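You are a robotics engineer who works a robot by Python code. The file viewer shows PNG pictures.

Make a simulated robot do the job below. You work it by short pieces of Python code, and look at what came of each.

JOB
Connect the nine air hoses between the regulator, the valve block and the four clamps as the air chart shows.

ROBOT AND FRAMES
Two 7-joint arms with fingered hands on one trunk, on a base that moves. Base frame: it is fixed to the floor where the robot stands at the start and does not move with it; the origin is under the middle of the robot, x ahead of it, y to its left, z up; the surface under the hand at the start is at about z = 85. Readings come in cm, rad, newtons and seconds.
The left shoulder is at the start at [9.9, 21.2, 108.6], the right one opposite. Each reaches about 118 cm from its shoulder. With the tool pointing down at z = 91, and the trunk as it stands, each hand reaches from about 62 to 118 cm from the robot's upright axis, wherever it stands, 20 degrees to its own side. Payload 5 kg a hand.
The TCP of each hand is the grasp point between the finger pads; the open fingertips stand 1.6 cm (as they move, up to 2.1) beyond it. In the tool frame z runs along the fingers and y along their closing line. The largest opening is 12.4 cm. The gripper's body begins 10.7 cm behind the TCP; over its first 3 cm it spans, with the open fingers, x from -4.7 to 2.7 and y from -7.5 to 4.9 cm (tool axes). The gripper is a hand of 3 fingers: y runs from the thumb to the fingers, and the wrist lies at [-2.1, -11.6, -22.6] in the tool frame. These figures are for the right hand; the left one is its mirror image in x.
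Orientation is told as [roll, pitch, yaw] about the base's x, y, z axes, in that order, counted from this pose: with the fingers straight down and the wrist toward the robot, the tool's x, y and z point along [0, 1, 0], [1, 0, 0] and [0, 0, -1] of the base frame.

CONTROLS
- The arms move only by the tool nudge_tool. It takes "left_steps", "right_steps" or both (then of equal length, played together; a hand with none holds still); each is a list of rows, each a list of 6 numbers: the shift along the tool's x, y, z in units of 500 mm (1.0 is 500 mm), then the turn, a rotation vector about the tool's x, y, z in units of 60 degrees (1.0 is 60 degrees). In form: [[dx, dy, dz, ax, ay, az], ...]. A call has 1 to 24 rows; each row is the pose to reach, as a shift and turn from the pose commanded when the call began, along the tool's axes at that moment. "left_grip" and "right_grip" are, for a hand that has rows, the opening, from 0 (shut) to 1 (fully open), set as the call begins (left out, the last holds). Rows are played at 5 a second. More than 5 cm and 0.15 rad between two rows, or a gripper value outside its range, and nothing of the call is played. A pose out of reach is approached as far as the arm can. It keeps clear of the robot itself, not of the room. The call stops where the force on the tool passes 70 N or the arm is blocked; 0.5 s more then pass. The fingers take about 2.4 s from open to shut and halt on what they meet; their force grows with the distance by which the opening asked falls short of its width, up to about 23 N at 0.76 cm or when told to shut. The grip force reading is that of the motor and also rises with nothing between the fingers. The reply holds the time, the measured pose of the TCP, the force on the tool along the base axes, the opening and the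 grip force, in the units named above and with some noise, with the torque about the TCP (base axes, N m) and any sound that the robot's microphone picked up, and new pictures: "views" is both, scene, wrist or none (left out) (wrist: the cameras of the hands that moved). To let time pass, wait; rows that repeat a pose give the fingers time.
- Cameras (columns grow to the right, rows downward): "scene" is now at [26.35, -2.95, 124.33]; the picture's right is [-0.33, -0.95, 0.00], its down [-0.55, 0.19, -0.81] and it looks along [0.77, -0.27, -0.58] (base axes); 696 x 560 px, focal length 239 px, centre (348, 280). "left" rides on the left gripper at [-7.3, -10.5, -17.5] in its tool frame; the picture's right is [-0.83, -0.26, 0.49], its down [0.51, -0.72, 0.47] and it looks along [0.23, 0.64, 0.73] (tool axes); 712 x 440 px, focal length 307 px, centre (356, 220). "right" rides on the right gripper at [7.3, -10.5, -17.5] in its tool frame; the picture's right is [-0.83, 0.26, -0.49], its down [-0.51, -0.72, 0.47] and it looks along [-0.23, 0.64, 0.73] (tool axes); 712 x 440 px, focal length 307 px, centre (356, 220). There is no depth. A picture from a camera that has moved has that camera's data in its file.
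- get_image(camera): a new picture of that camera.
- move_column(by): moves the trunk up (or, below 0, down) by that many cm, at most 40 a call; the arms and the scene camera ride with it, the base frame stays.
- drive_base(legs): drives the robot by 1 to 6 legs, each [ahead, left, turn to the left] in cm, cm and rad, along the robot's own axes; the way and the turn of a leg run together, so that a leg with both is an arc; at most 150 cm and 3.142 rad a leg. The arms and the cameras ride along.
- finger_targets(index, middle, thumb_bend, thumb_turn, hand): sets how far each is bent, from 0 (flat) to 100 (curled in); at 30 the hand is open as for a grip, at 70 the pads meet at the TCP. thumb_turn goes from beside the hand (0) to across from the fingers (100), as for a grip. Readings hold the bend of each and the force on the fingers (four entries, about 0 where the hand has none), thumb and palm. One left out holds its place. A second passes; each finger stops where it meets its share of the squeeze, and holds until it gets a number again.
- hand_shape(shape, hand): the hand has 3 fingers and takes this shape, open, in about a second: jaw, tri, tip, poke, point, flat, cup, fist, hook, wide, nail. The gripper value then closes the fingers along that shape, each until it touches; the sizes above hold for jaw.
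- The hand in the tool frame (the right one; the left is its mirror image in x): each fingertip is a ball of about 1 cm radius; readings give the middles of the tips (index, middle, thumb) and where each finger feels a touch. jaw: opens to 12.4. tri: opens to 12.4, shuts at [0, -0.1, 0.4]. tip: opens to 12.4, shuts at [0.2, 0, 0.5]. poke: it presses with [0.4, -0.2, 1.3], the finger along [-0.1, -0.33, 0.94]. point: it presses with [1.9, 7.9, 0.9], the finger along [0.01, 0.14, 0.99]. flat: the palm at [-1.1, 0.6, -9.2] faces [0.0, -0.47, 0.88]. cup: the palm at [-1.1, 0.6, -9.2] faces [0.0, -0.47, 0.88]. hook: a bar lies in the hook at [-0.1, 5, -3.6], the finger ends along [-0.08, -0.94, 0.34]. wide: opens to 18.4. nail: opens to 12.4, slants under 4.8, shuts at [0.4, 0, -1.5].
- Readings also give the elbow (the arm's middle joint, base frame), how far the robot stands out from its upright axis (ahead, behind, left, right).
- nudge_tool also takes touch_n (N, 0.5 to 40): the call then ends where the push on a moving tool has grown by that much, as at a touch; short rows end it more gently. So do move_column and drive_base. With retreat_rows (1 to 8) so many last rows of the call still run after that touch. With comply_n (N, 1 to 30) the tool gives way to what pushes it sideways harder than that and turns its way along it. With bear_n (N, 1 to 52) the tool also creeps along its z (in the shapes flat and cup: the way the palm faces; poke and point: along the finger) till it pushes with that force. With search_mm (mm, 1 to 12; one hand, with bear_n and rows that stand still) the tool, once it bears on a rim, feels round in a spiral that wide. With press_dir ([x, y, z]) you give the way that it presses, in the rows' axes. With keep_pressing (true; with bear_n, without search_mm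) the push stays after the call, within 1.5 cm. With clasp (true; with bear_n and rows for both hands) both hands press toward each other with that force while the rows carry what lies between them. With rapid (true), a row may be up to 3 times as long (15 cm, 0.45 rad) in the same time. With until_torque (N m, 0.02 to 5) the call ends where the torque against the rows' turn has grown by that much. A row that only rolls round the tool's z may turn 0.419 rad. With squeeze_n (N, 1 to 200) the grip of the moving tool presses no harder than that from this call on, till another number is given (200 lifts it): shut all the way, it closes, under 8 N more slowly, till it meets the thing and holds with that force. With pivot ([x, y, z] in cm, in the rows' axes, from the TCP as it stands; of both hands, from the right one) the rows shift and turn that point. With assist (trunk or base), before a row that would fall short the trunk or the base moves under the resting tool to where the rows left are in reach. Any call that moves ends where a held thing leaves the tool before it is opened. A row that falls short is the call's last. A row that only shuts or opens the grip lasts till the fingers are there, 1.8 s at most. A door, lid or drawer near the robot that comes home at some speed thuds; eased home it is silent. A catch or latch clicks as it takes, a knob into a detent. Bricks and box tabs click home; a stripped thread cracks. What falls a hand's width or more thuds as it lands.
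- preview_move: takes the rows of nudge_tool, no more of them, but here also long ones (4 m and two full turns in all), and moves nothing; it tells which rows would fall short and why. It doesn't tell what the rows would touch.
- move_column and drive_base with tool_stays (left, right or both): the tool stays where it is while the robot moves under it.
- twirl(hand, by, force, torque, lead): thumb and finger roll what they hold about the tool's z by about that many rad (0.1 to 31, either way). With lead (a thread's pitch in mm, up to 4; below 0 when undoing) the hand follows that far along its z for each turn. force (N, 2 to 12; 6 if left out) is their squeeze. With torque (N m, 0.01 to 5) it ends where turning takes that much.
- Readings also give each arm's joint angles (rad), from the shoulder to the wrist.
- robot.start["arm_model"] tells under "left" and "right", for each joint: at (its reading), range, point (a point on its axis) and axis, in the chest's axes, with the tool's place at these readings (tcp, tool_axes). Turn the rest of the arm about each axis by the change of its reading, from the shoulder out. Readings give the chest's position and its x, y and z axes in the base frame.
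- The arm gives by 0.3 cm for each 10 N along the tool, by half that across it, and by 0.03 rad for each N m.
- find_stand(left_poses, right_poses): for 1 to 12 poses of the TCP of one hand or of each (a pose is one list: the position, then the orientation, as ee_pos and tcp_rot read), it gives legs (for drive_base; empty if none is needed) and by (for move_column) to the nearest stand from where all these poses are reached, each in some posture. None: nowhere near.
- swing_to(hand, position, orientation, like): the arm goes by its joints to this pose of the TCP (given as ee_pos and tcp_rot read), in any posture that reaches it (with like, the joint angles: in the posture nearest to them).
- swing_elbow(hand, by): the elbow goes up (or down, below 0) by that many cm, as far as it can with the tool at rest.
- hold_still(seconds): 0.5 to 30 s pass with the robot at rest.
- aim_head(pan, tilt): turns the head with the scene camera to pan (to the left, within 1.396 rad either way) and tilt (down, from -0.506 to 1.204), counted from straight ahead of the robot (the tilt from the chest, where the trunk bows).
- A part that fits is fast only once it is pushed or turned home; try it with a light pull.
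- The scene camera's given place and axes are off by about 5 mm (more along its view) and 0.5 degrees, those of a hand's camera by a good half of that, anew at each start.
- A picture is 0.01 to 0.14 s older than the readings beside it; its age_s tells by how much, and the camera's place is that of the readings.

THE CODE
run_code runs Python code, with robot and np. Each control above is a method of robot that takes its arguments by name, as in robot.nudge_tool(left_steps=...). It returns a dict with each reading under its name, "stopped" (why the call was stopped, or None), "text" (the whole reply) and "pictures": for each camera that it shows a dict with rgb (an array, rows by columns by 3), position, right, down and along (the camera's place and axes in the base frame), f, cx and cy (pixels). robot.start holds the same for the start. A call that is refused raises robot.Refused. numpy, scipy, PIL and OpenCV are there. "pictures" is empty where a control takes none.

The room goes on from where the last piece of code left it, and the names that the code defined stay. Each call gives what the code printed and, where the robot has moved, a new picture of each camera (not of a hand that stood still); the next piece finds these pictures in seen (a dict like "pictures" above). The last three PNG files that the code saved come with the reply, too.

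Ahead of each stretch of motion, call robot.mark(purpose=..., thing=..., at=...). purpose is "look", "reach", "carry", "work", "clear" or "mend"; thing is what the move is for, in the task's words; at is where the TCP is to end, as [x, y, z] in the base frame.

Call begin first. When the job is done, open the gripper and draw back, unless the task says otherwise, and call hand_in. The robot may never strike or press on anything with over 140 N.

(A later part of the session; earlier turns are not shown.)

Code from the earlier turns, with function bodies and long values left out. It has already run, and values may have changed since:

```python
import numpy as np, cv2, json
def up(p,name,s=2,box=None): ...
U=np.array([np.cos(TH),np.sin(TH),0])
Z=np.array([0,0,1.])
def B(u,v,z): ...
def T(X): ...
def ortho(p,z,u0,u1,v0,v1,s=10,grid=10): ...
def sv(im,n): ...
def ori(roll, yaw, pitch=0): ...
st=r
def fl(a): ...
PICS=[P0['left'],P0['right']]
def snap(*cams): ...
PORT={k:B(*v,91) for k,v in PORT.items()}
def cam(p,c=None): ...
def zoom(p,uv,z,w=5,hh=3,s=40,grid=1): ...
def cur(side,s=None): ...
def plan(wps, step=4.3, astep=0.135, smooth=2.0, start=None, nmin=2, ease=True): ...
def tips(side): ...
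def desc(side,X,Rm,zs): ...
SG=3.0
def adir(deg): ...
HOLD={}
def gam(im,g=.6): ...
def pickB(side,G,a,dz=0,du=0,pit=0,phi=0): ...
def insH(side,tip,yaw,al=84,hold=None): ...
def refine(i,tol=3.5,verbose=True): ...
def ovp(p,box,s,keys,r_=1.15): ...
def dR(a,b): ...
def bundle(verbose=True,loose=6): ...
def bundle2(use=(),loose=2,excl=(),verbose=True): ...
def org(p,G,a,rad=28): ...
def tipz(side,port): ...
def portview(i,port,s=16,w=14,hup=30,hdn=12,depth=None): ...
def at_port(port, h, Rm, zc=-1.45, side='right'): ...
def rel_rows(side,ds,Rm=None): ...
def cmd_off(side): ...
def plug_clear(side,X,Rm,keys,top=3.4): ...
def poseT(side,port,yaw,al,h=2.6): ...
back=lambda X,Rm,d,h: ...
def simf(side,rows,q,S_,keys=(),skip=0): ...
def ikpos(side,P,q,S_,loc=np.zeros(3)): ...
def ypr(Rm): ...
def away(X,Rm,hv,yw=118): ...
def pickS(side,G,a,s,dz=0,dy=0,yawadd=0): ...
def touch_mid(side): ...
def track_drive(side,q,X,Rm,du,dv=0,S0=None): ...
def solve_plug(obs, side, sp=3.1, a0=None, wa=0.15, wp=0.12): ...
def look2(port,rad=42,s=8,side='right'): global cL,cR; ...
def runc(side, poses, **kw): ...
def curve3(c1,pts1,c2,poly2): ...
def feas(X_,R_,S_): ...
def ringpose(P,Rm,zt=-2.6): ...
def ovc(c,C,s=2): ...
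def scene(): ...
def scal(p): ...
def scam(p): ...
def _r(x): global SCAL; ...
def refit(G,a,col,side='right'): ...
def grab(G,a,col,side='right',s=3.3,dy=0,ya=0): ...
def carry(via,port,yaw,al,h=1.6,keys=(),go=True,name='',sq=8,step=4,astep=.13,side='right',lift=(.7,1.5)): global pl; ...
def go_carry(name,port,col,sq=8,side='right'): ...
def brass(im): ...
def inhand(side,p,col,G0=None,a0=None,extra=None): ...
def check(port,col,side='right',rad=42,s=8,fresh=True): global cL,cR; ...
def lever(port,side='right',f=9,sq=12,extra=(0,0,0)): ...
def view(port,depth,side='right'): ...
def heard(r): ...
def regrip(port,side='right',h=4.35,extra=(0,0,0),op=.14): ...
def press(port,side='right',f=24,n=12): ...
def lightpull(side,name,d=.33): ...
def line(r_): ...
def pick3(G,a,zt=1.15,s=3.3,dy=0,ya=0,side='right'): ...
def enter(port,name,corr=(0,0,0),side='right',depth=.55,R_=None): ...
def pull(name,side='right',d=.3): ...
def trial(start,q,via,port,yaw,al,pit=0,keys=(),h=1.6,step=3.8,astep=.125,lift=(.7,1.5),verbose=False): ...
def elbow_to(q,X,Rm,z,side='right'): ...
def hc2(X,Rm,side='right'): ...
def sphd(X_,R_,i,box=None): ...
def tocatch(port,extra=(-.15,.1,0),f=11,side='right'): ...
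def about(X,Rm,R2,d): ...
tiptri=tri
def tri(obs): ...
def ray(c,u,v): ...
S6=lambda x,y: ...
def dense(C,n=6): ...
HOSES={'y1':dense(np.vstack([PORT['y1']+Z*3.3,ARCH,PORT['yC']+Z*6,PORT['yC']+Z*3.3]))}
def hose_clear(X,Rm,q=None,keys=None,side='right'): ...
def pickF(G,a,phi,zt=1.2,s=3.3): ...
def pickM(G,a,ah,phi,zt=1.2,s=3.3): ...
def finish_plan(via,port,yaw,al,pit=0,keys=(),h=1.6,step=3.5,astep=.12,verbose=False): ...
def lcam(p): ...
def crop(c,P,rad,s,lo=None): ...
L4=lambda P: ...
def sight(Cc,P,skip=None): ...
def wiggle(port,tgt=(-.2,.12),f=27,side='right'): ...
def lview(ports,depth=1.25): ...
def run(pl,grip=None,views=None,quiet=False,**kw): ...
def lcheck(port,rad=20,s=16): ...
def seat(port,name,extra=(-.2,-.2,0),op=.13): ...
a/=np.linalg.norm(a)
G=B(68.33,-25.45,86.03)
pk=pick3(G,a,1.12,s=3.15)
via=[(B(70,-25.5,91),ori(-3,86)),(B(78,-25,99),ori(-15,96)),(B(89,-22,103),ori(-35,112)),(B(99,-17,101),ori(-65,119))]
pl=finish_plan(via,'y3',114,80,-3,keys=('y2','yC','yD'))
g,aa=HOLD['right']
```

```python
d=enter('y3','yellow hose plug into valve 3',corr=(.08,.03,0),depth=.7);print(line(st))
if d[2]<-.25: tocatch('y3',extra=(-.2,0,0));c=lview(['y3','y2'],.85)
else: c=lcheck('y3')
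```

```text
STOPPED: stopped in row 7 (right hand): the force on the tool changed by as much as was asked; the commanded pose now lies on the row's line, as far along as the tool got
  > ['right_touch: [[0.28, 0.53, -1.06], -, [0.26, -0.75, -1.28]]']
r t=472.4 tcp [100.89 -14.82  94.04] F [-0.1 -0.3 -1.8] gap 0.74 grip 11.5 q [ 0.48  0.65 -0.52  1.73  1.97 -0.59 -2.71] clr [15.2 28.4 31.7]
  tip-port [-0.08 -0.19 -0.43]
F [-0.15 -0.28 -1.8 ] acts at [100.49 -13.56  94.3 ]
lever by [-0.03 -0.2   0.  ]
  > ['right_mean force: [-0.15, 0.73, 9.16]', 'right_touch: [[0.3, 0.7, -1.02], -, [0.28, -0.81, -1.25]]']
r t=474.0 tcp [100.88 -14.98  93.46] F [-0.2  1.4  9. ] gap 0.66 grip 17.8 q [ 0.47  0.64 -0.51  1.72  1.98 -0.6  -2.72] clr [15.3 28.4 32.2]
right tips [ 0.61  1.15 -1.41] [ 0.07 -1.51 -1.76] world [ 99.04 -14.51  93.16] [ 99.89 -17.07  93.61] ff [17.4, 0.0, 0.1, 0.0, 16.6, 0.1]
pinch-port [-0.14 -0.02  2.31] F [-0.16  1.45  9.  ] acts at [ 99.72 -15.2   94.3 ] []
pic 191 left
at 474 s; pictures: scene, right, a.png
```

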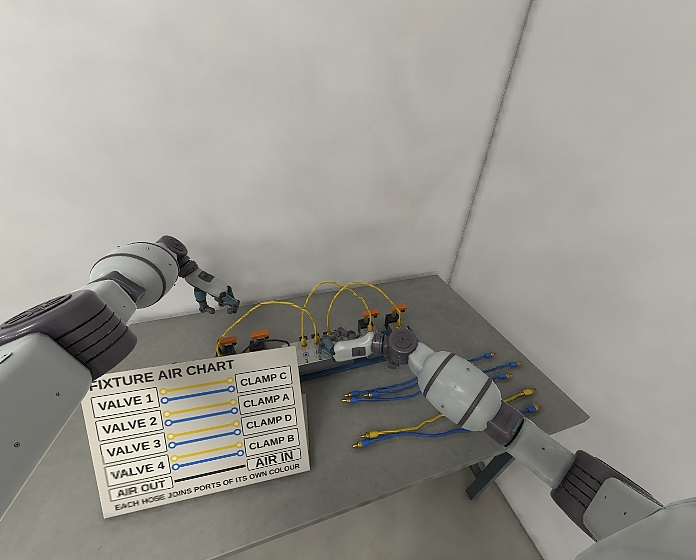

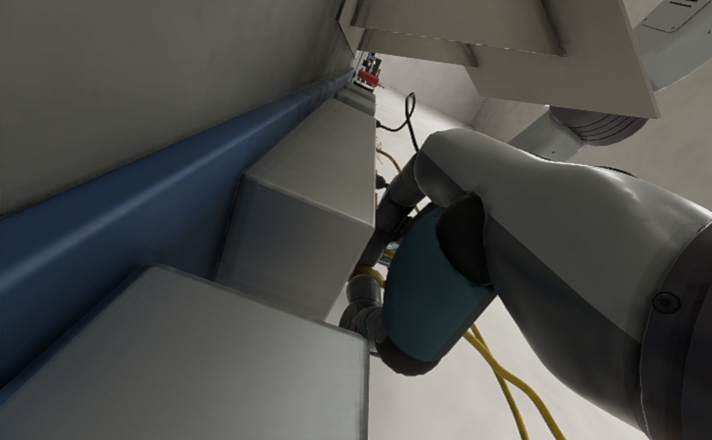

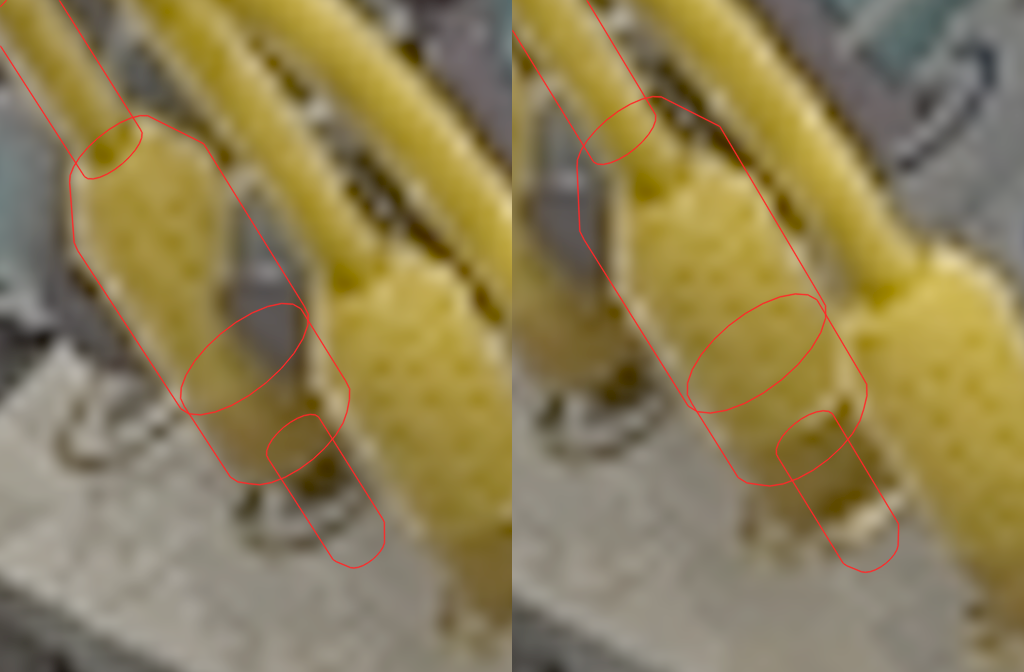

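```python
ok=seat('y3','yellow hose plug in valve 3',extra=(-.15,-.25,0));c=lview(['y3','y2'])
SC=scam(scene());sv(gam(ortho(SC,85.75,62,76,-32,-10,45,2)),'b.png')
```

```text
r t=475.5 tcp [100.95 -14.97  95.62] F [ 0.8 -0.2  0.7] gap 1.64 grip 0.1 q [ 0.49  0.66 -0.51  1.75  1.95 -0.59 -2.66] clr [14.6 28.3 31.4]
  > ['right_mean force: [-1.7, 2.67, 22.23]', 'right_touch: [[0.99, 0.37, -1.09], -, [0.61, -0.47, -0.93]]', 'heard: snap']
r t=479.1 tcp [101.01 -14.83  94.78] F [-4.   1.7 25.7] gap 0.0 grip 20.2 q [ 0.47  0.64 -0.5   1.73  1.96 -0.6  -2.69] clr [14.8 28.1 32.3]
right tips [ 0.75  1.1  -1.3 ] [-0.07 -1.06 -1.65] world [ 99.27 -14.36  94.32] [ 99.96 -16.46  95.06] ff [25.1, 0.0, 0.0, 0.1, 18.7, 0.0]
pinch-port [0.   0.18 3.11]
True F [-3.97  1.7  25.7 ] acts at [ 99.9  -14.82  94.3 ]
STOPPED: stopped in row 4 (right hand): the force on the tool changed by as much as was asked; the commanded pose now lies on the row's line, as far along as the tool got
  > ['right_touch: [[1.05, 0.28, -1.23], -, [1.06, -0.56, -1.33]]']
r t=481.6 tcp [101.04 -14.78  95.24] F [-0.6  1.6 -0.1] gap 0.0 grip 19.6 q [ 0.48  0.65 -0.5   1.75  1.94 -0.6  -2.67] clr [14.5 28.  32. ]
pull [] None
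pic 192 left
at 482 s; pictures: scene, right, a.png, b.png
```

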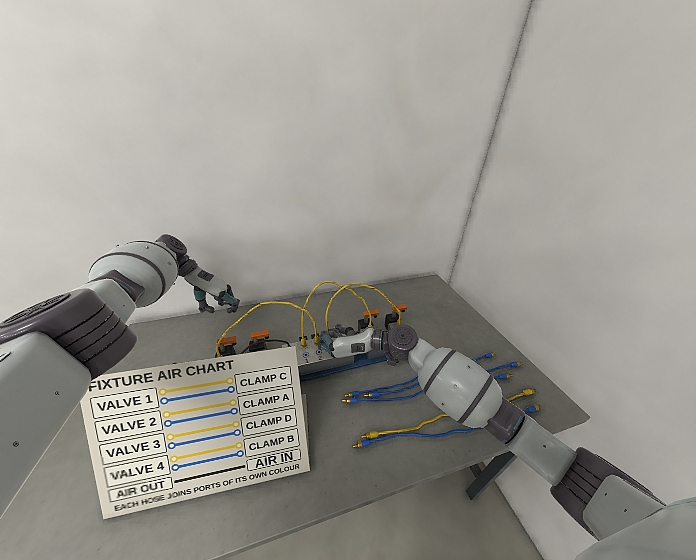

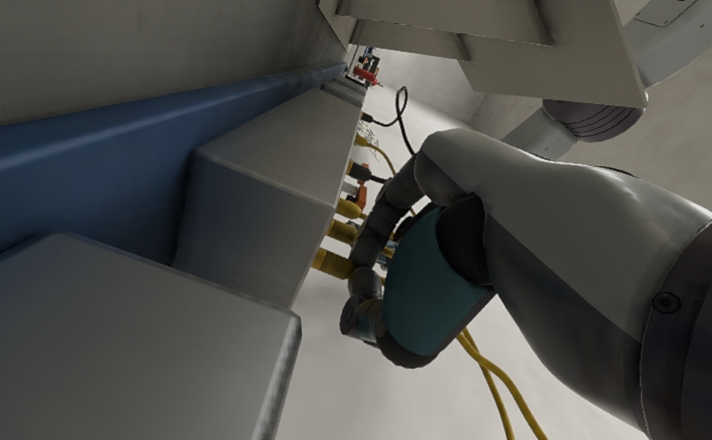

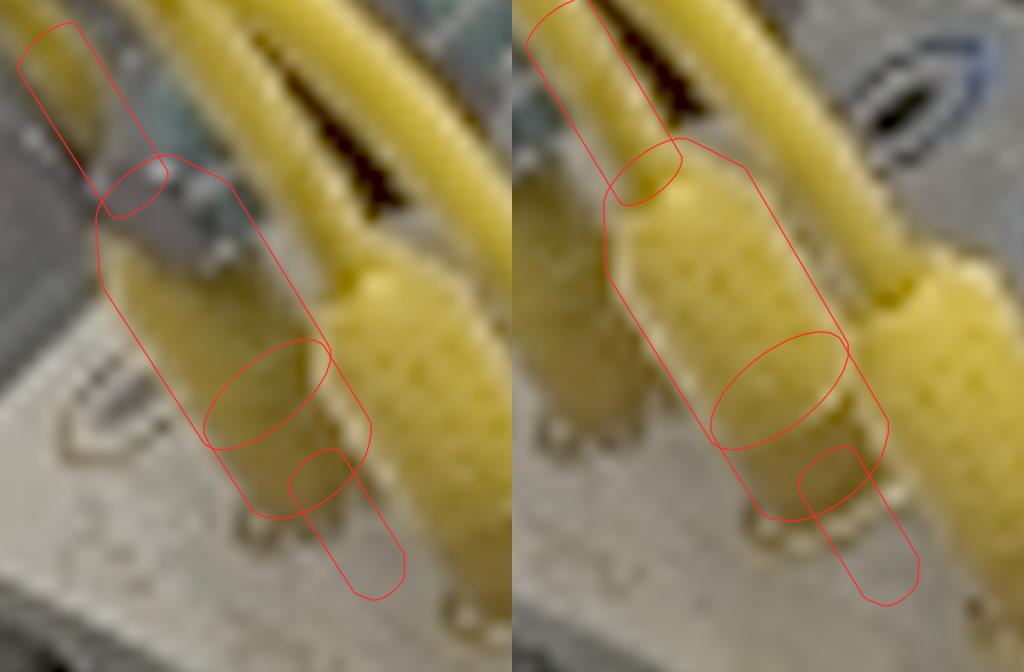

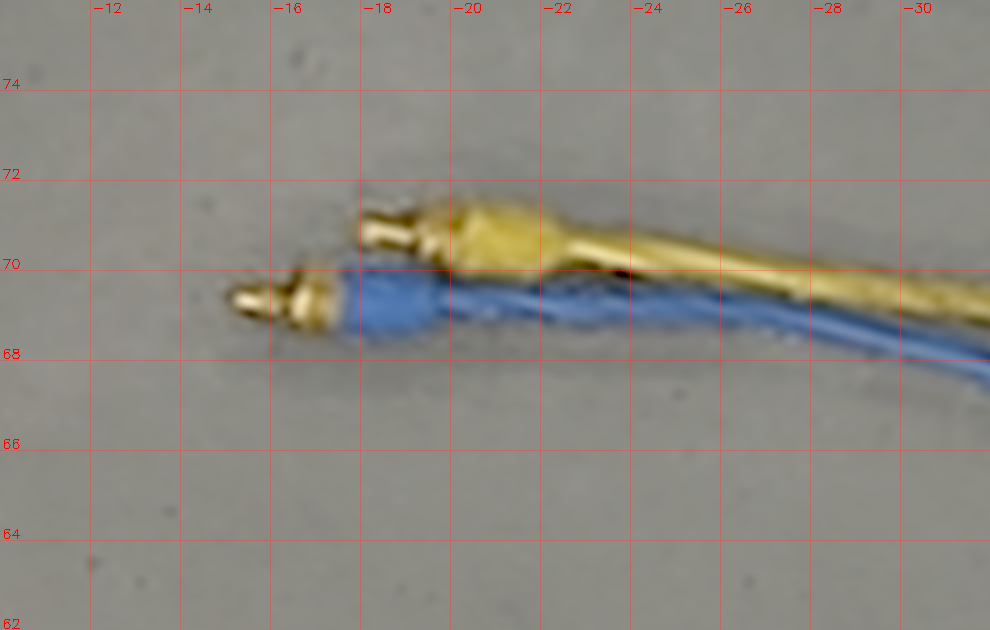

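```python
G,a=B(70.65,-21,85.75),adir(84)
X,Rm=cur('right');hv=pickB('right',G,a,5)
w=[back(X,Rm,1.5,.4),back(X,Rm,4.5,2.5),(B(89,-22,100),ori(-52,108)),(B(81,-23,98),ori(-18,70)),(B(74,-22.5,94),ori(0,22)),hv]
plA=plan({'right':w});s1=simf('right',plA['right'],np.array(st['right_joint angles']),st,('y2',),1);print(s1)
pk=pickS('right',G+U*1.7,adir(78),3.3);pk=(np.r_[pk[0][:2],84.5],pk[1]);q2=simf('right',[((hv[0]+pk[0])/2,pk[1]),pk],s1['q'],st);print(q2)
HOLD['right']=(np.array([.75,-.2,-1.2]),np.array([1.,0,-.02]))
viaB=[(B(78,-23,95),ori(-12,40)),(B(88,-21,103),ori(-35,90)),(B(96,-10,104.5),ori(-56,120)),(B(99.5,3,103),ori(-70,123))]
for yw,al in((114,78),(117,78),(117,81),(120,78)):
    p_,s_=trial(pk,q2['q'],viaB,'yB',yw,al,keys=('IN','y1','y2','yA'));RI=ori(-al,yw);X1=PORT['yB']-RI@(HOLD['right'][0]+HOLD['right'][1]*3);print('   knuckle',round(sphd(X1,RI,9),2),'hose',min(hose_clear(*x) for x in p_['right']))
```

```text
{'q': array([ 0.13,  0.69, -0.53,  2.5 ,  0.04, -1.6 ,  0.92]), 'mg': np.float64(0.01), 'cl': array([10.7, 26.4, 17.9]), 'dq': np.float64(0.29), 'bad': 0, 'hb': 5.2, 'pc': np.float64(4.6), 'n': 24, 'elb': array([ 33., -55.,  98.])}
{'q': array([ 0.1 ,  0.64, -0.56,  2.39, -0.07, -1.54,  0.99]), 'mg': np.float64(0.07), 'cl': array([12.9, 23.1, 32.5]), 'dq': np.float64(0.09), 'bad': 0, 'hb': 1.3, 'pc': 9, 'n': 2, 'elb': array([ 31., -53.,  96.])}
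{'q': array([ 0.74,  0.42, -0.9 ,  1.72,  1.19, -0.37, -1.96]), 'mg': np.float64(0.05), 'cl': array([ 3.3,  6.4, 19.7]), 'dq': np.float64(0.19), 'bad': 0, 'hb': 1.5, 'pc': np.float64(2.8), 'n': 32, 'elb': array([ 57., -43.,  99.])} | seated hb 1.5 pc 1.9 cl [ 4.   6.7 42.4] hchart 3.3
   knuckle 1.54 hose (3.9, 9)
{'q': array([ 0.76,  0.43, -0.91,  1.7 ,  1.36, -0.39, -2.12]), 'mg': np.float64(0.05), 'cl': array([ 3.3,  7.4, 19.7]), 'dq': np.float64(0.19), 'bad': 0, 'hb': 1.3, 'pc': np.float64(2.5), 'n': 32, 'elb': array([ 58., -44.,  99.])} | seated hb 1.3 pc 1.5 cl [ 4.   7.7 42.3] hchart 3.3
   knuckle 1.33 hose (3.9, 9)
{'q': array([ 0.73,  0.43, -0.9 ,  1.7 ,  1.45, -0.36, -2.25]), 'mg': np.float64(0.05), 'cl': array([ 3.2,  7.6, 19.7]), 'dq': np.float64(0.19), 'bad': 0, 'hb': 1.5, 'pc': np.float64(2.3), 'n': 32, 'elb': array([ 57., -43.,  99.])} | seated hb 1.4 pc 1.5 cl [ 3.5  7.9 42.5] hchart 3.3
   knuckle 1.51 hose (3.9, 9)
{'q': array([ 0.76,  0.43, -0.89,  1.68,  1.5 , -0.45, -2.26]), 'mg': np.float64(0.05), 'cl': array([ 3.3,  8.3, 19.7]), 'dq': np.float64(0.19), 'bad': 0, 'hb': 1.0, 'pc': np.float64(2.2), 'n': 32, 'elb': array([ 58., -43.,  99.])} | seated hb 0.6 pc 1.1 cl [ 3.9  8.6 42.6] hchart 3.3
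   knuckle 1.11 hose (3.9, 9)
at 482 s; pictures: none, as the robot has not moved
```

```python
hv=pickB('right',G,a,3.5,.5,5)
w=[back(X,Rm,1.5,.4),back(X,Rm,4.5,2.5),(B(89,-22,100),ori(-52,108)),(B(82,-23,97),ori(-18,70)),(B(75.5,-22.5,92),ori(0,24,4)),hv]
plA=plan({'right':w});s1=simf('right',plA['right'],np.array(st['right_joint angles']),st,('y2',),1);print(s1)
robot.mark(purpose='clear',thing='yellow hose plug in valve 3',at=fl(w[1][0]))
run({'right':[(X,Rm)]*2+plA['right'][:3]},grip={'right':.14},quiet=True)
robot.mark(purpose='reach',thing='yellow hose for clamp B, left plug',at=fl(hv[0]))
r=run({'right':plA['right'][3:]},grip={'right':.2})
G,a=refit(G,a,'y');tips('right');t=T(G);sv(gam(zoom(cam(PICS[-1]),(t[0],t[1]),85.45,7,5,60,1)),'c.png')
snap('left');c=refine(len(PICS)-1,verbose=False);sv(np.hstack([portview(c,k,depth=1.25) for k in('yD','yC','y3')]),'b.png')
```

```text
{'q': array([ 0.18,  0.7 , -0.55,  2.45,  0.14, -1.63,  0.93]), 'mg': np.float64(0.06), 'cl': array([10.8, 25. , 17.9]), 'dq': np.float64(0.29), 'bad': 0, 'hb': 4.7, 'pc': np.float64(4.7), 'n': 24, 'elb': array([ 35., -56.,  98.])}
r t=488.5 tcp [ 71.23 -22.28  88.36] F [ 0.6 -0.9  0.1] gap 2.45 grip 0.0 q [ 0.21  0.73 -0.57  2.46  0.16 -1.62  0.96] clr [15.4 25.3 28.9]
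pic 193 right
plug [ 70.72 -20.64  85.75] dir 84.5 score 2.02
right tips [ 0.55  2.33 -1.35] [ 0.33 -2.3  -1.62] world [ 73.7  -21.99  89.51] [ 69.12 -21.73  90.17] ff [0.0, 0.0, 0.0, 0.0, 0.1, 0.1]
pic 194 left
at 488 s; pictures: scene, right, a.png, c.png, b.png
```

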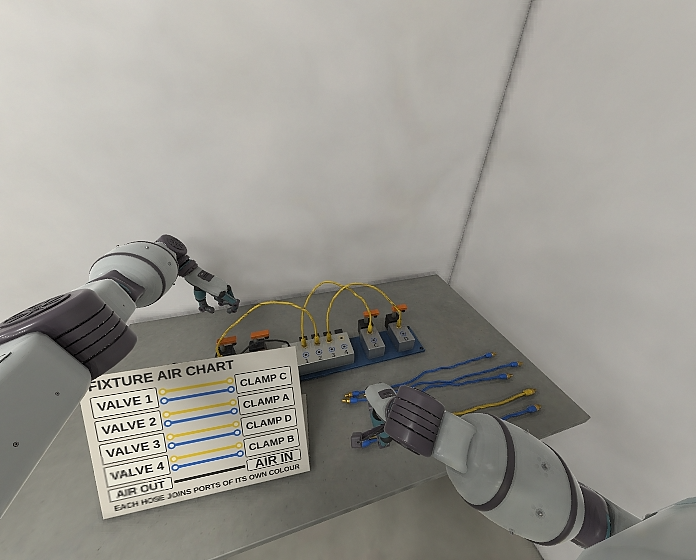

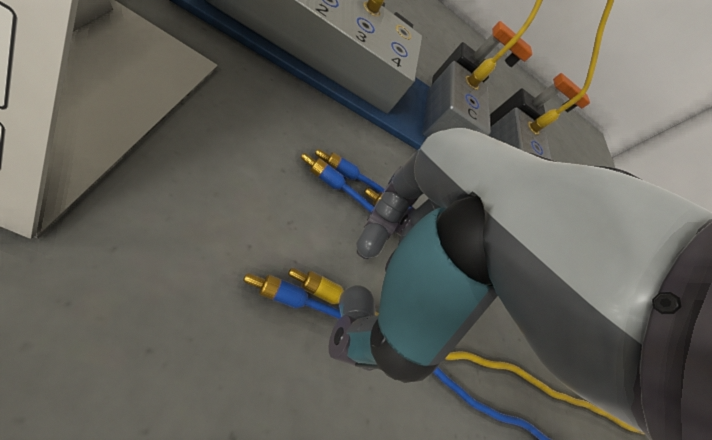

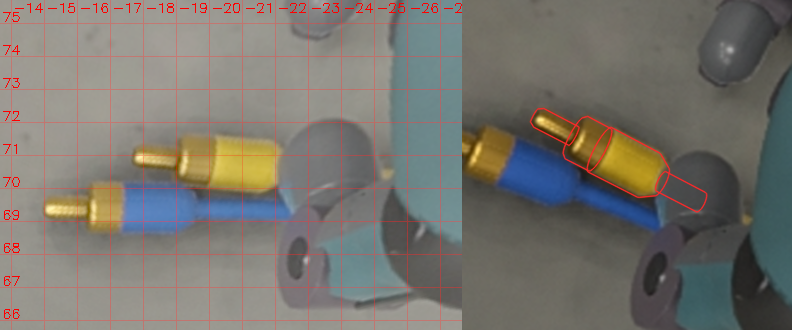

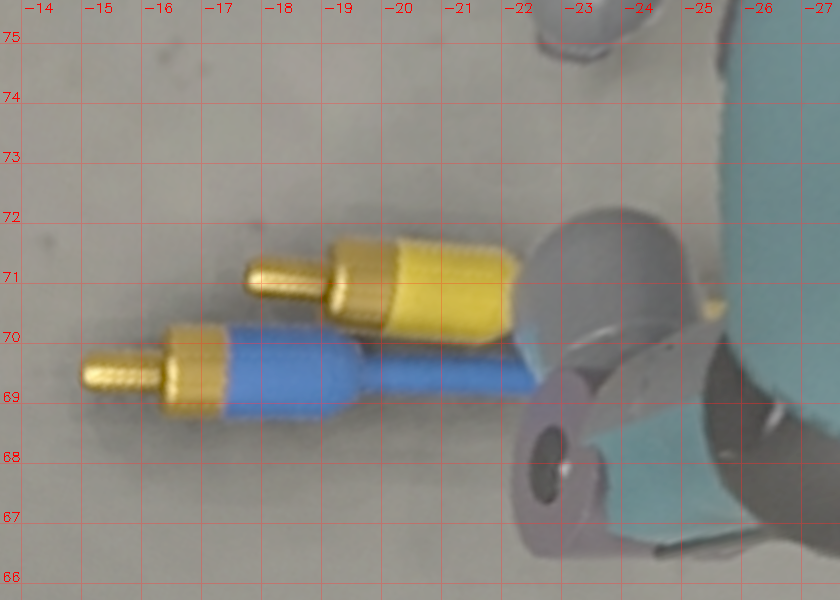

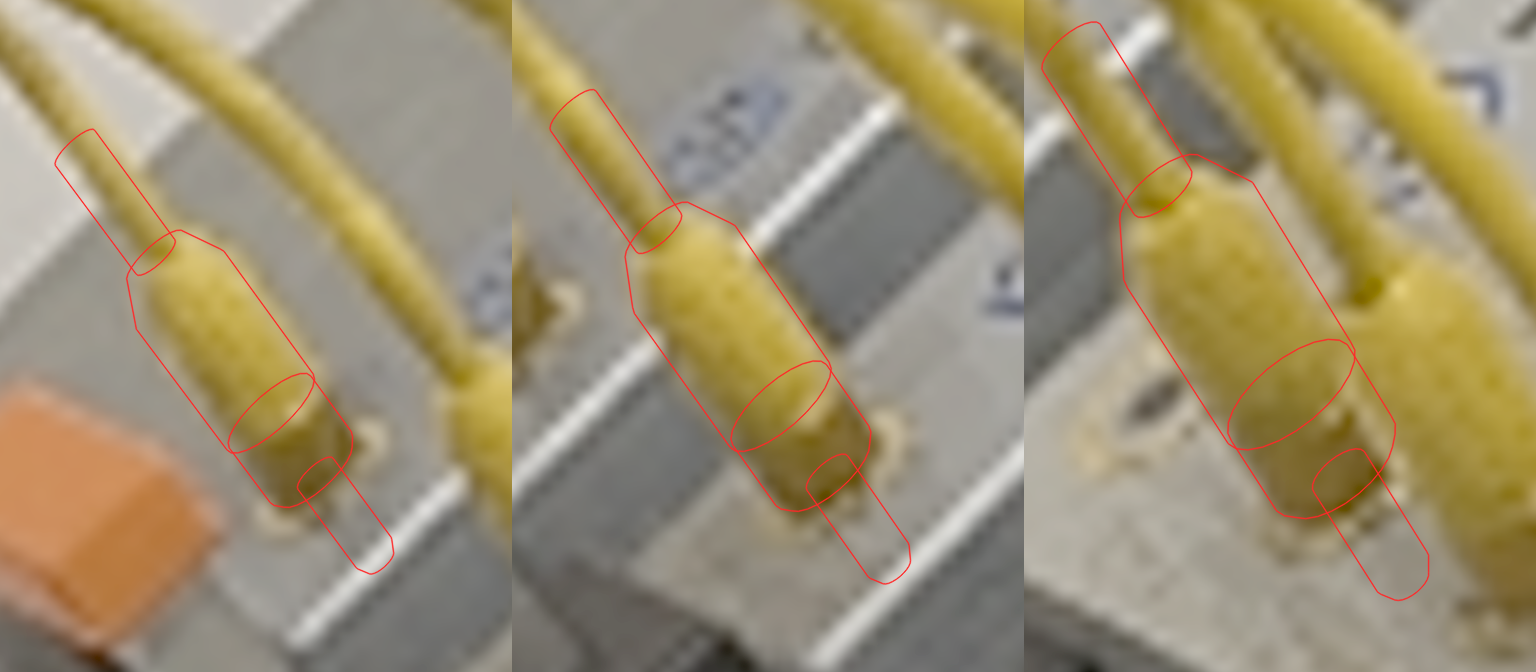

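```python
R5=ori(0,-3,5);ti=np.array(st['right_fingertips'][0]);I=lambda u,v,z:(B(u,v,z)-R5@ti,R5)
rows=[I(72.6,-19,88.6),I(71.5,-16.6,87.6),I(71.4,-16.35,86.5),I(71.3,-16.35,86.1),I(70.5,-16.4,86.1),I(69.5,-16.5,86.1),I(68.6,-16.6,86.1),I(69,-16.6,87.2),I(70.8,-18.5,88.3)]
hv=pickB('right',G,a,2.6,.2,3);rows+=[hv]
print(simf('right',rows,np.array(st['right_joint angles']),st))
robot.mark(purpose='work',thing='blue plug that blocks the yellow one',at=fl(rows[6][0]))
r=run({'right':rows[:7]},quiet=True)
robot.mark(purpose='reach',thing='yellow hose for clamp B, left plug',at=fl(pickS('right',G,a,3.3)[0]))
r=run({'right':rows[7:]},grip={'right':.2})
G,a=refit(G,a,'y')
```

```text
{'q': array([ 0.19,  0.74, -0.6 ,  2.45,  0.1 , -1.58,  0.98]), 'mg': np.float64(0.03), 'cl': array([10.2, 22.3, 28.9]), 'dq': np.float64(0.07), 'bad': 0, 'hb': 1.5, 'pc': 9, 'n': 10, 'elb': array([ 35., -57.,  99.])}
r t=492.2 tcp [ 70.98 -21.55  87.04] F [-0.3  0.6  0.3] gap 2.45 grip 0.2 q [ 0.18  0.74 -0.6   2.44  0.1  -1.57  0.98] clr [14.7 25.  28.9]
pic 195 right
plug [ 70.72 -20.84  85.75] dir 85.3 score 1.13
at 492 s; pictures: scene, right, a.png
```

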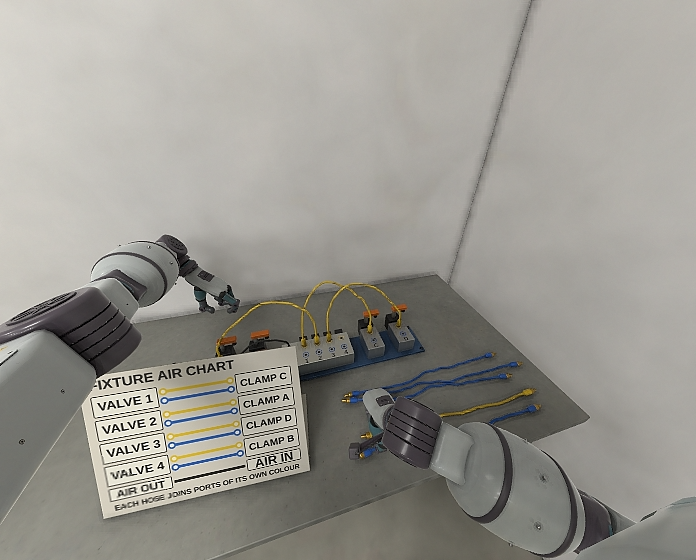

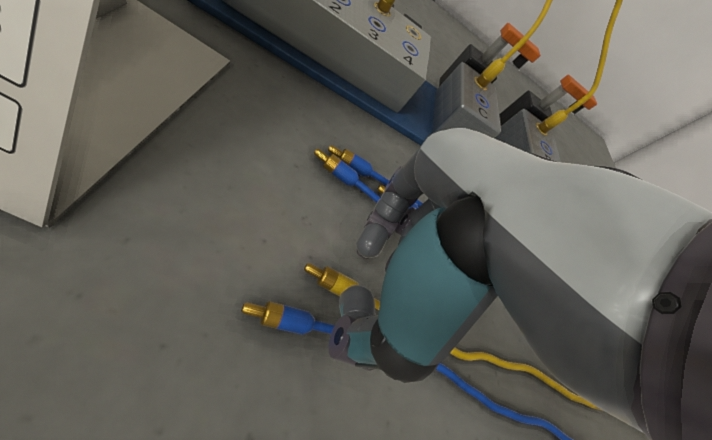

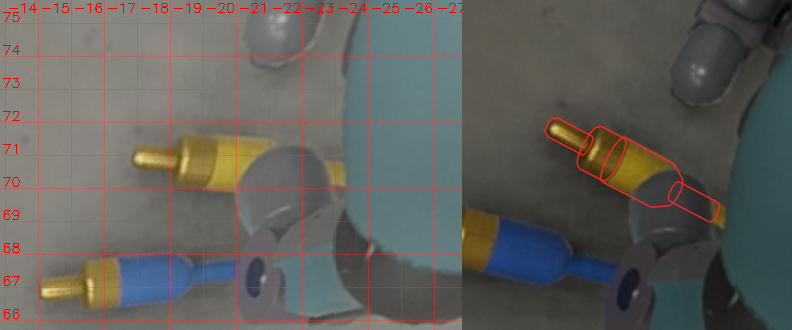

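```python
G=B(70.72,-20.72,85.75);r=grab(G,a,'y',dy=.2)
viaB=[(B(78,-23,95),ori(-12,40)),(B(88,-22,103),ori(-35,90)),(B(96,-10,104.5),ori(-56,120)),(B(99.5,3,103),ori(-70,122))]
pl,s_=trial(cur('right'),np.array(st['right_joint angles']),viaB,'yB',116,80,keys=('IN','y1','y2','yA'),h=1.8)
robot.mark(purpose='carry',thing='yellow hose plug to clamp B',at=fl(pl['right'][-1][0]))
r=run({'right':pl['right'][:3]},grip={'right':0},squeeze_n=11);m=touch_mid('right');print(m)
k=int(np.argmin([np.linalg.norm(x[0]-viaB[3][0]) for x in pl['right']]))+1
if m is not None and m[2]>-1.52 and s_['bad']==0:
    r=run({'right':pl['right'][3:k]});tips('right')
    snap('left');up({'rgb':gam(PICS[-1]['rgb'])},'a.png',3,(220,0,640,220))
```

```text
down [ 71.03 -21.39  84.67] [-0.2, -1.4, 4.0] None
  > ['right_mean force: [-0.47, 0.71, 2.74]', 'right_touch: [[0.57, 0.45, -1.2], -, [0.3, -0.97, -1.37]]']
r t=495.0 tcp [ 71.09 -21.38  84.65] F [0.1 0.8 2.4] gap 0.68 grip 5.1 q [ 0.14  0.74 -0.63  2.41  0.01 -1.48  0.99] clr [14.6 24.9 28.7]
right tips [ 0.57  1.04 -1.42] [ 0.34 -1.71 -1.64] world [ 72.17 -20.89  86.07] [ 69.42 -20.9   86.29] ff [5.1, 0.0, 0.0, 0.0, 5.2, 0.0]
{'q': array([ 0.78,  0.45, -0.96,  1.71,  1.36, -0.32, -2.11]), 'mg': np.float64(0.03), 'cl': array([ 3.2,  7.3, 18.6]), 'dq': np.float64(0.19), 'bad': 0, 'hb': 1.5, 'pc': np.float64(2.6), 'n': 31, 'elb': array([ 58., -44., 100.])} | seated hb 1.4 pc 1.6 cl [ 3.7  7.6 41.3] hchart 3.2
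  > ['right_touch: [[0.38, 0.29, -1.09], -, [0.27, -0.9, -1.31]]']
r t=496.0 tcp [ 70.93 -21.59  86.99] F [-0.2 -0.6  0.2] gap 0.59 grip 10.7 q [ 0.15  0.74 -0.61  2.45  0.03 -1.52  0.98] clr [14.8 25.6 28.6]
[ 0.33 -0.31 -1.2 ]
  > ['right_touch: [[0.53, 0.43, -1.1], -, [0.13, -0.89, -1.3]]']
r t=501.4 tcp [ 99.1    1.8  102.98] F [ 0.7  0.4 -0.2] gap 0.58 grip 11.3 q [ 0.88  0.62 -0.91  1.87  1.45 -0.59 -1.89] clr [ 4.1 13.2 33.9]
right tips [ 0.57  1.04 -1.42] [ 0.34 -1.71 -1.64] world [ 97.25   1.89 102.96] [ 98.58  -0.52 103.26] ff [9.5, 0.1, 0.0, 0.0, 10.0, 0.0]
pic 196 left
at 502 s; pictures: scene, right, a.png
```

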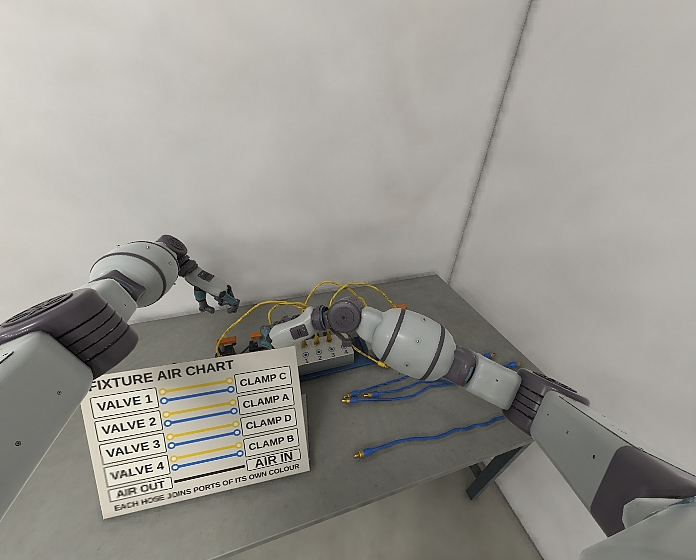

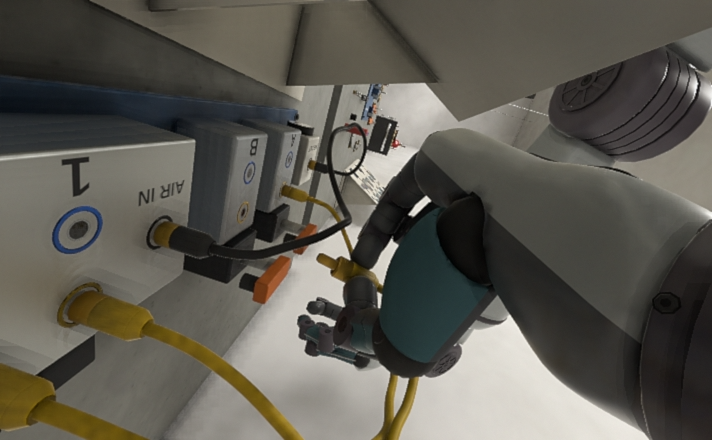

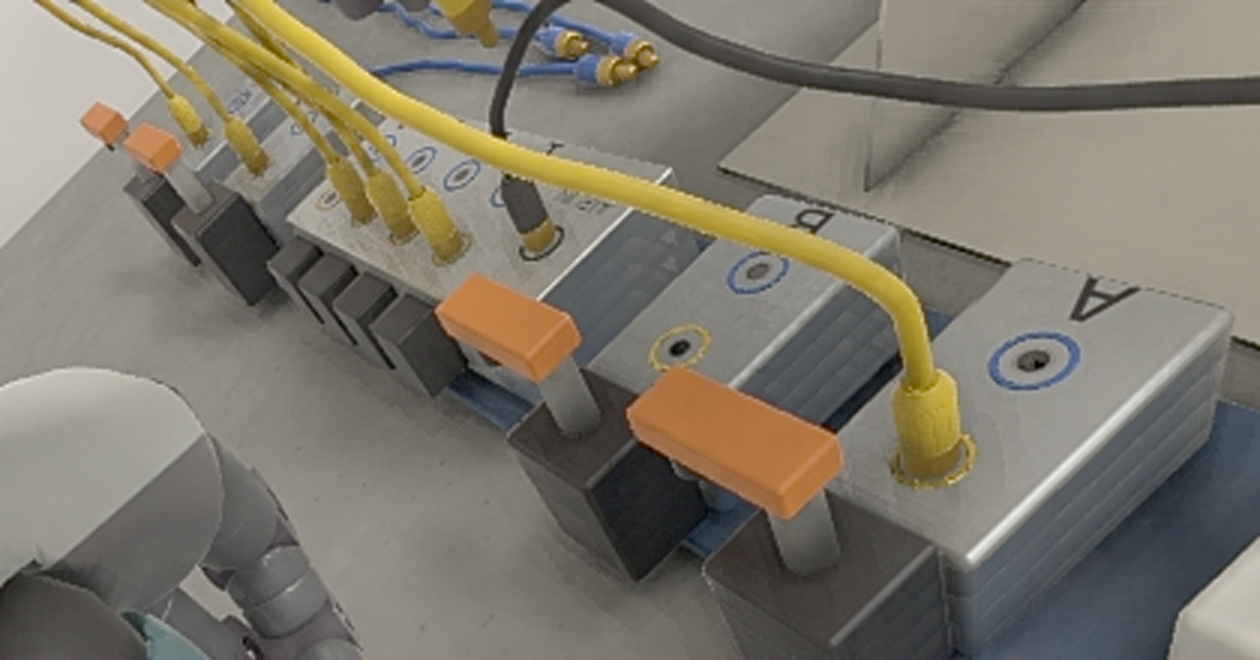

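```python
snap('right');cR=refine(len(PICS)-1,verbose=False);cL=refine(196,verbose=False)
L3=lambda P:[(220+x/3-.33,y/3-.33) for x,y in P]
BK=curve3(cL,L3([(497,110),(520,40),(560,0),(620,10),(700,45),(800,80),(950,97),(1100,97),(1260,88)]),cR,[(210,250),(235,255),(260,255),(285,249),(310,240),(335,229),(347,221),(343,205),(335,185),(331,160),(333,138),(346,126)])
sv(ovc(cR,BK),'a.png')
HOSES['k']=dense(np.vstack([PORT['IN']+Z*3.3,BK]))
for x in pl['right'][k:]: print(T(x[0]).round(1),hose_clear(*x,keys=('k',)))
```

```text
pic 197 right
[97.6 -1.4 97.2] 0.2
[96.6  0.3 99.3] 0.1
[ 96.2   2.8 100.5] 0.2
[ 96.5   6.2 100.6] 0.1
[96.5  9.1 99.8] 0.2
[95.6 11.4 98.4] 0.2
[93.7 14.1 96.7] 0.2
[92.1 16.9 95.9] 0.2
[91.2 19.7 95.8] 0.2
[100.    4.7 101.4] (-0.2, 1)
[100.8   7.3  99. ] (-0.5, 1)
[101.2   8.8  97.1] (-1.2, 11)
[101.3   9.1  96.3] (-1.0, 6)
at 502 s; pictures: a.png
```

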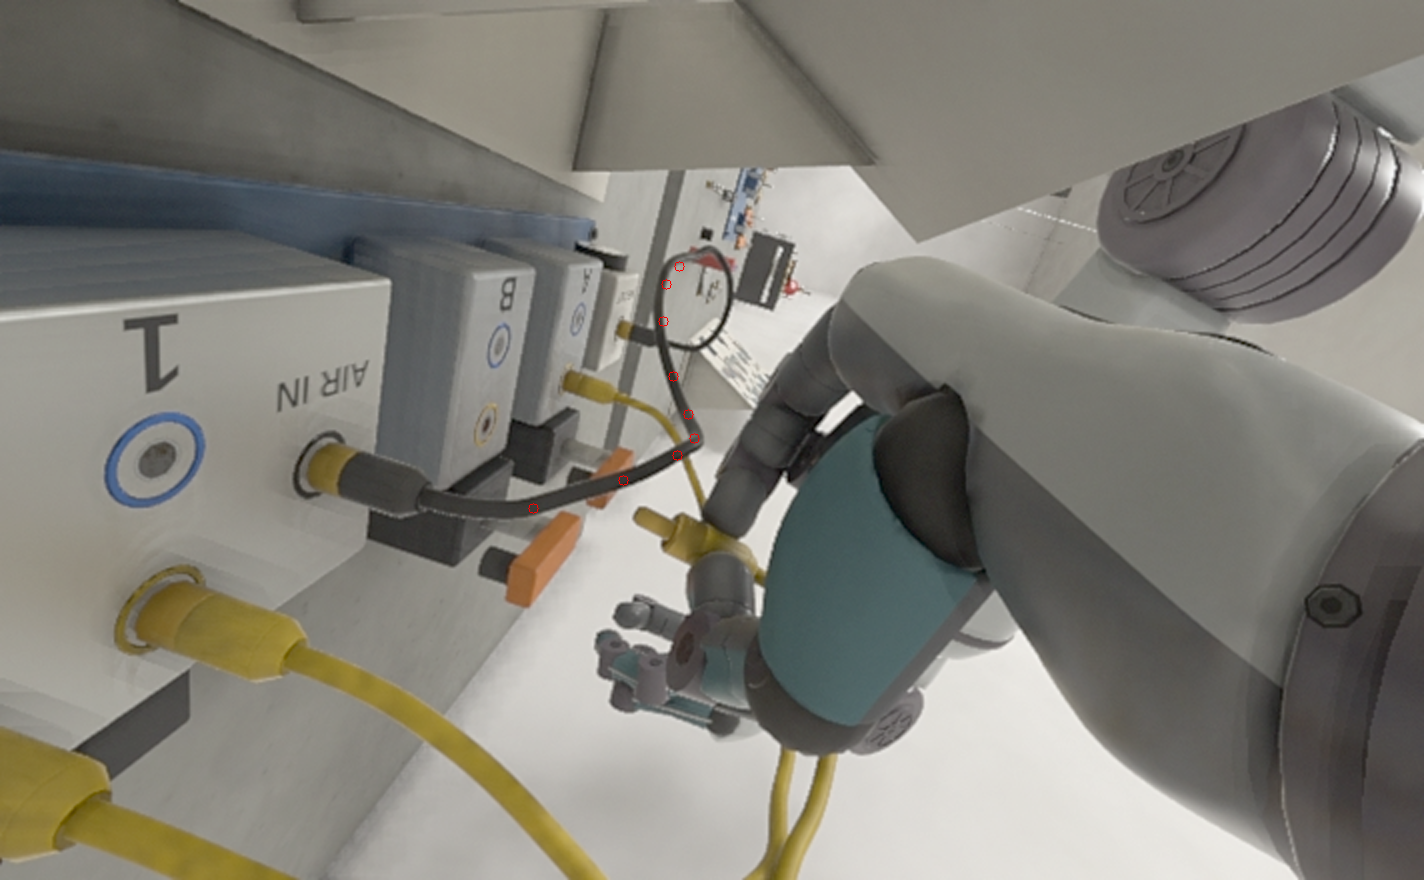

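```python
g,aa,ov=inhand('right',PICS[-1],'y');HOLD['right']=(g,aa)
RI=ori(-79,116);XI=PORT['yB']+Z*1.7-RI@(g+aa*SG)
pl=plan({'right':[(B(100.6,6,102),ori(-74,120)),(XI+B(0,-.4,2.8),ori(-78,117)),(XI,RI)]},step=2.2,astep=.1);print(simf('right',pl['right'],np.array(st['right_joint angles']),st,('IN','y1')))
r=run(pl,touch_n=8);tips('right');print(line(r));check('yB','y');up({'rgb':gam(cL['rgb'])},'b.png',4,(280,0,560,170))
```

```text
inhand G [ 0.67 -0.4  -1.01] a [ 1.   -0.05  0.  ] tip [ 3.67 -0.54 -1.  ] touch [ 0.33 -0.23 -1.2 ] cost 2.92
{'q': array([ 0.78,  0.45, -0.96,  1.72,  1.3 , -0.33, -2.04]), 'mg': np.float64(0.65), 'cl': array([ 4.2,  6.9, 34.2]), 'dq': np.float64(0.05), 'bad': 0, 'hb': 1.9, 'pc': np.float64(2.9), 'n': 8, 'elb': array([ 58., -45., 100.])}
  > ['right_touch: [[0.44, 0.41, -1.12], -, [0.23, -0.87, -1.31]]']
r t=506.4 tcp [101.05   9.43  96.01] F [0.4 0.1 1.7] gap 0.53 grip 11.0 q [ 0.78  0.45 -0.96  1.72  1.29 -0.34 -2.02] clr [ 4.3  6.9 41.1]
right tips [ 0.57  1.04 -1.42] [ 0.14 -1.67 -1.74] world [99.24  9.71 95.74] [100.22   7.17  96.22] ff [10.2, 0.0, 0.1, 0.0, 10.9, 0.0]
F [0.43 0.13 1.7 ] acts at [96.35  3.43 94.3 ]
pic 198 left
pic 199 right
inhand G [ 0.58 -0.42 -1.06] a [ 1.   -0.1   0.03] tip [ 3.57 -0.7  -0.98] touch [ 0.34 -0.23 -1.22] cost 2.16
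own tip-port [ 0.16 -0.02  1.66] [-0.11 -0.16 -0.98]
at 506 s; pictures: scene, right, a.png, b.png
```

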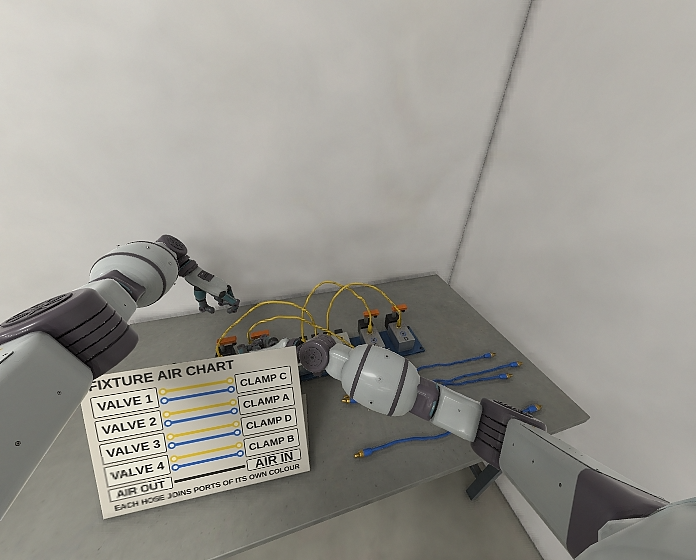

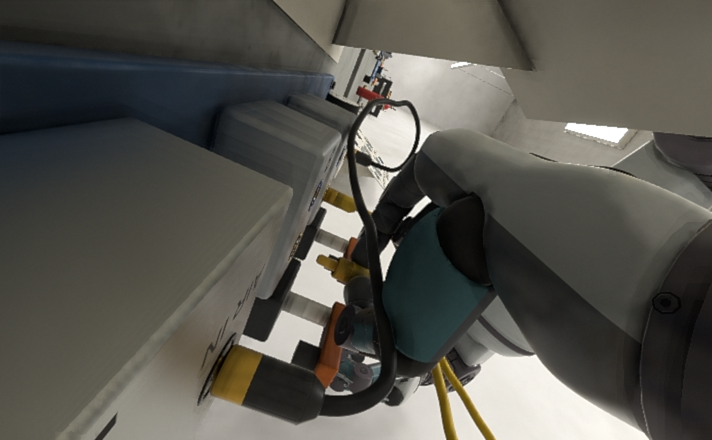

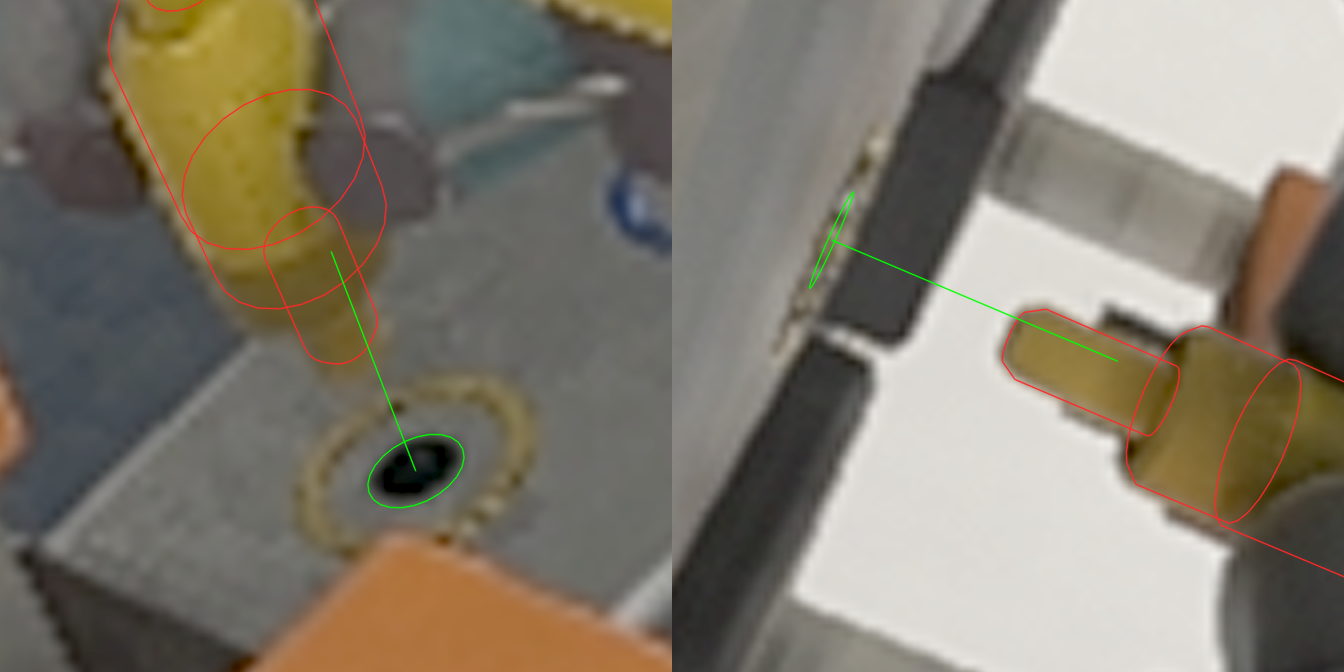

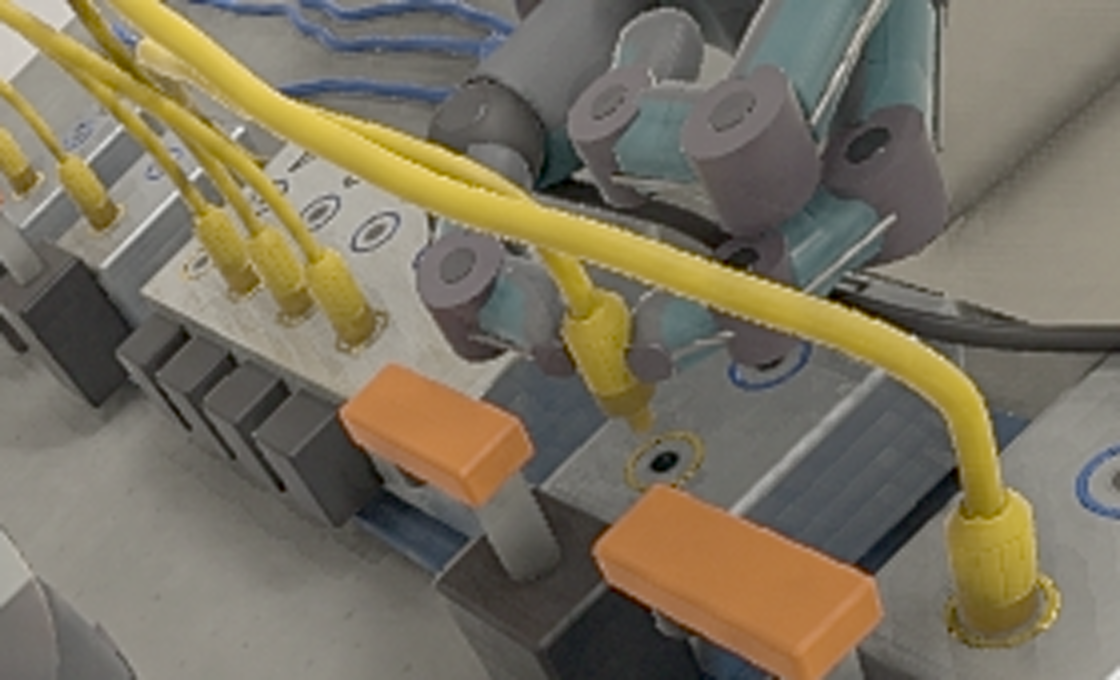

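```python
tiptri('yB',(348,356),(1010,343))
X,Rm=cur('right');g,aa=HOLD['right'];R_=ori(-77,116);print(sphd(PORT['yB']-R_@(g+aa*3),R_,9))
d=enter('yB','yellow hose plug into clamp B',corr=(.0,.03,0),depth=.7,R_=R_);print(line(st))
look2('yB',28,12)
```

```text
cost 0.6 tool tip [ 3.55 -0.65 -0.81] a [ 0.99 -0.09  0.1 ]
tip-port [0.3  0.1  1.65] [-0.05 -0.13 -0.99]
1.9659743868494473
STOPPED: stopped in row 6 (right hand): the force on the tool changed by as much as was asked; the commanded pose now lies on the row's line, as far along as the tool got
  > ['right_touch: [[0.39, 0.4, -1.08], -, [0.09, -0.88, -1.21]]']
r t=508.3 tcp [100.99   9.22  94.45] F [-1.4  1.1  3.8] gap 0.48 grip 10.6 q [ 0.78  0.45 -0.97  1.7   1.27 -0.34 -2.  ] clr [ 3.8  7.1 41.3]
  tip-port [ 0.16 -0.17  0.13]
F [-1.44  1.06  3.8 ] acts at [98.36  2.15 94.3 ]
pic 200 left
pic 201 right
model tip-port [ 0.16 -0.17  0.13] [-0.07 -0.14 -0.99]
at 508 s; pictures: scene, right, a.png
```

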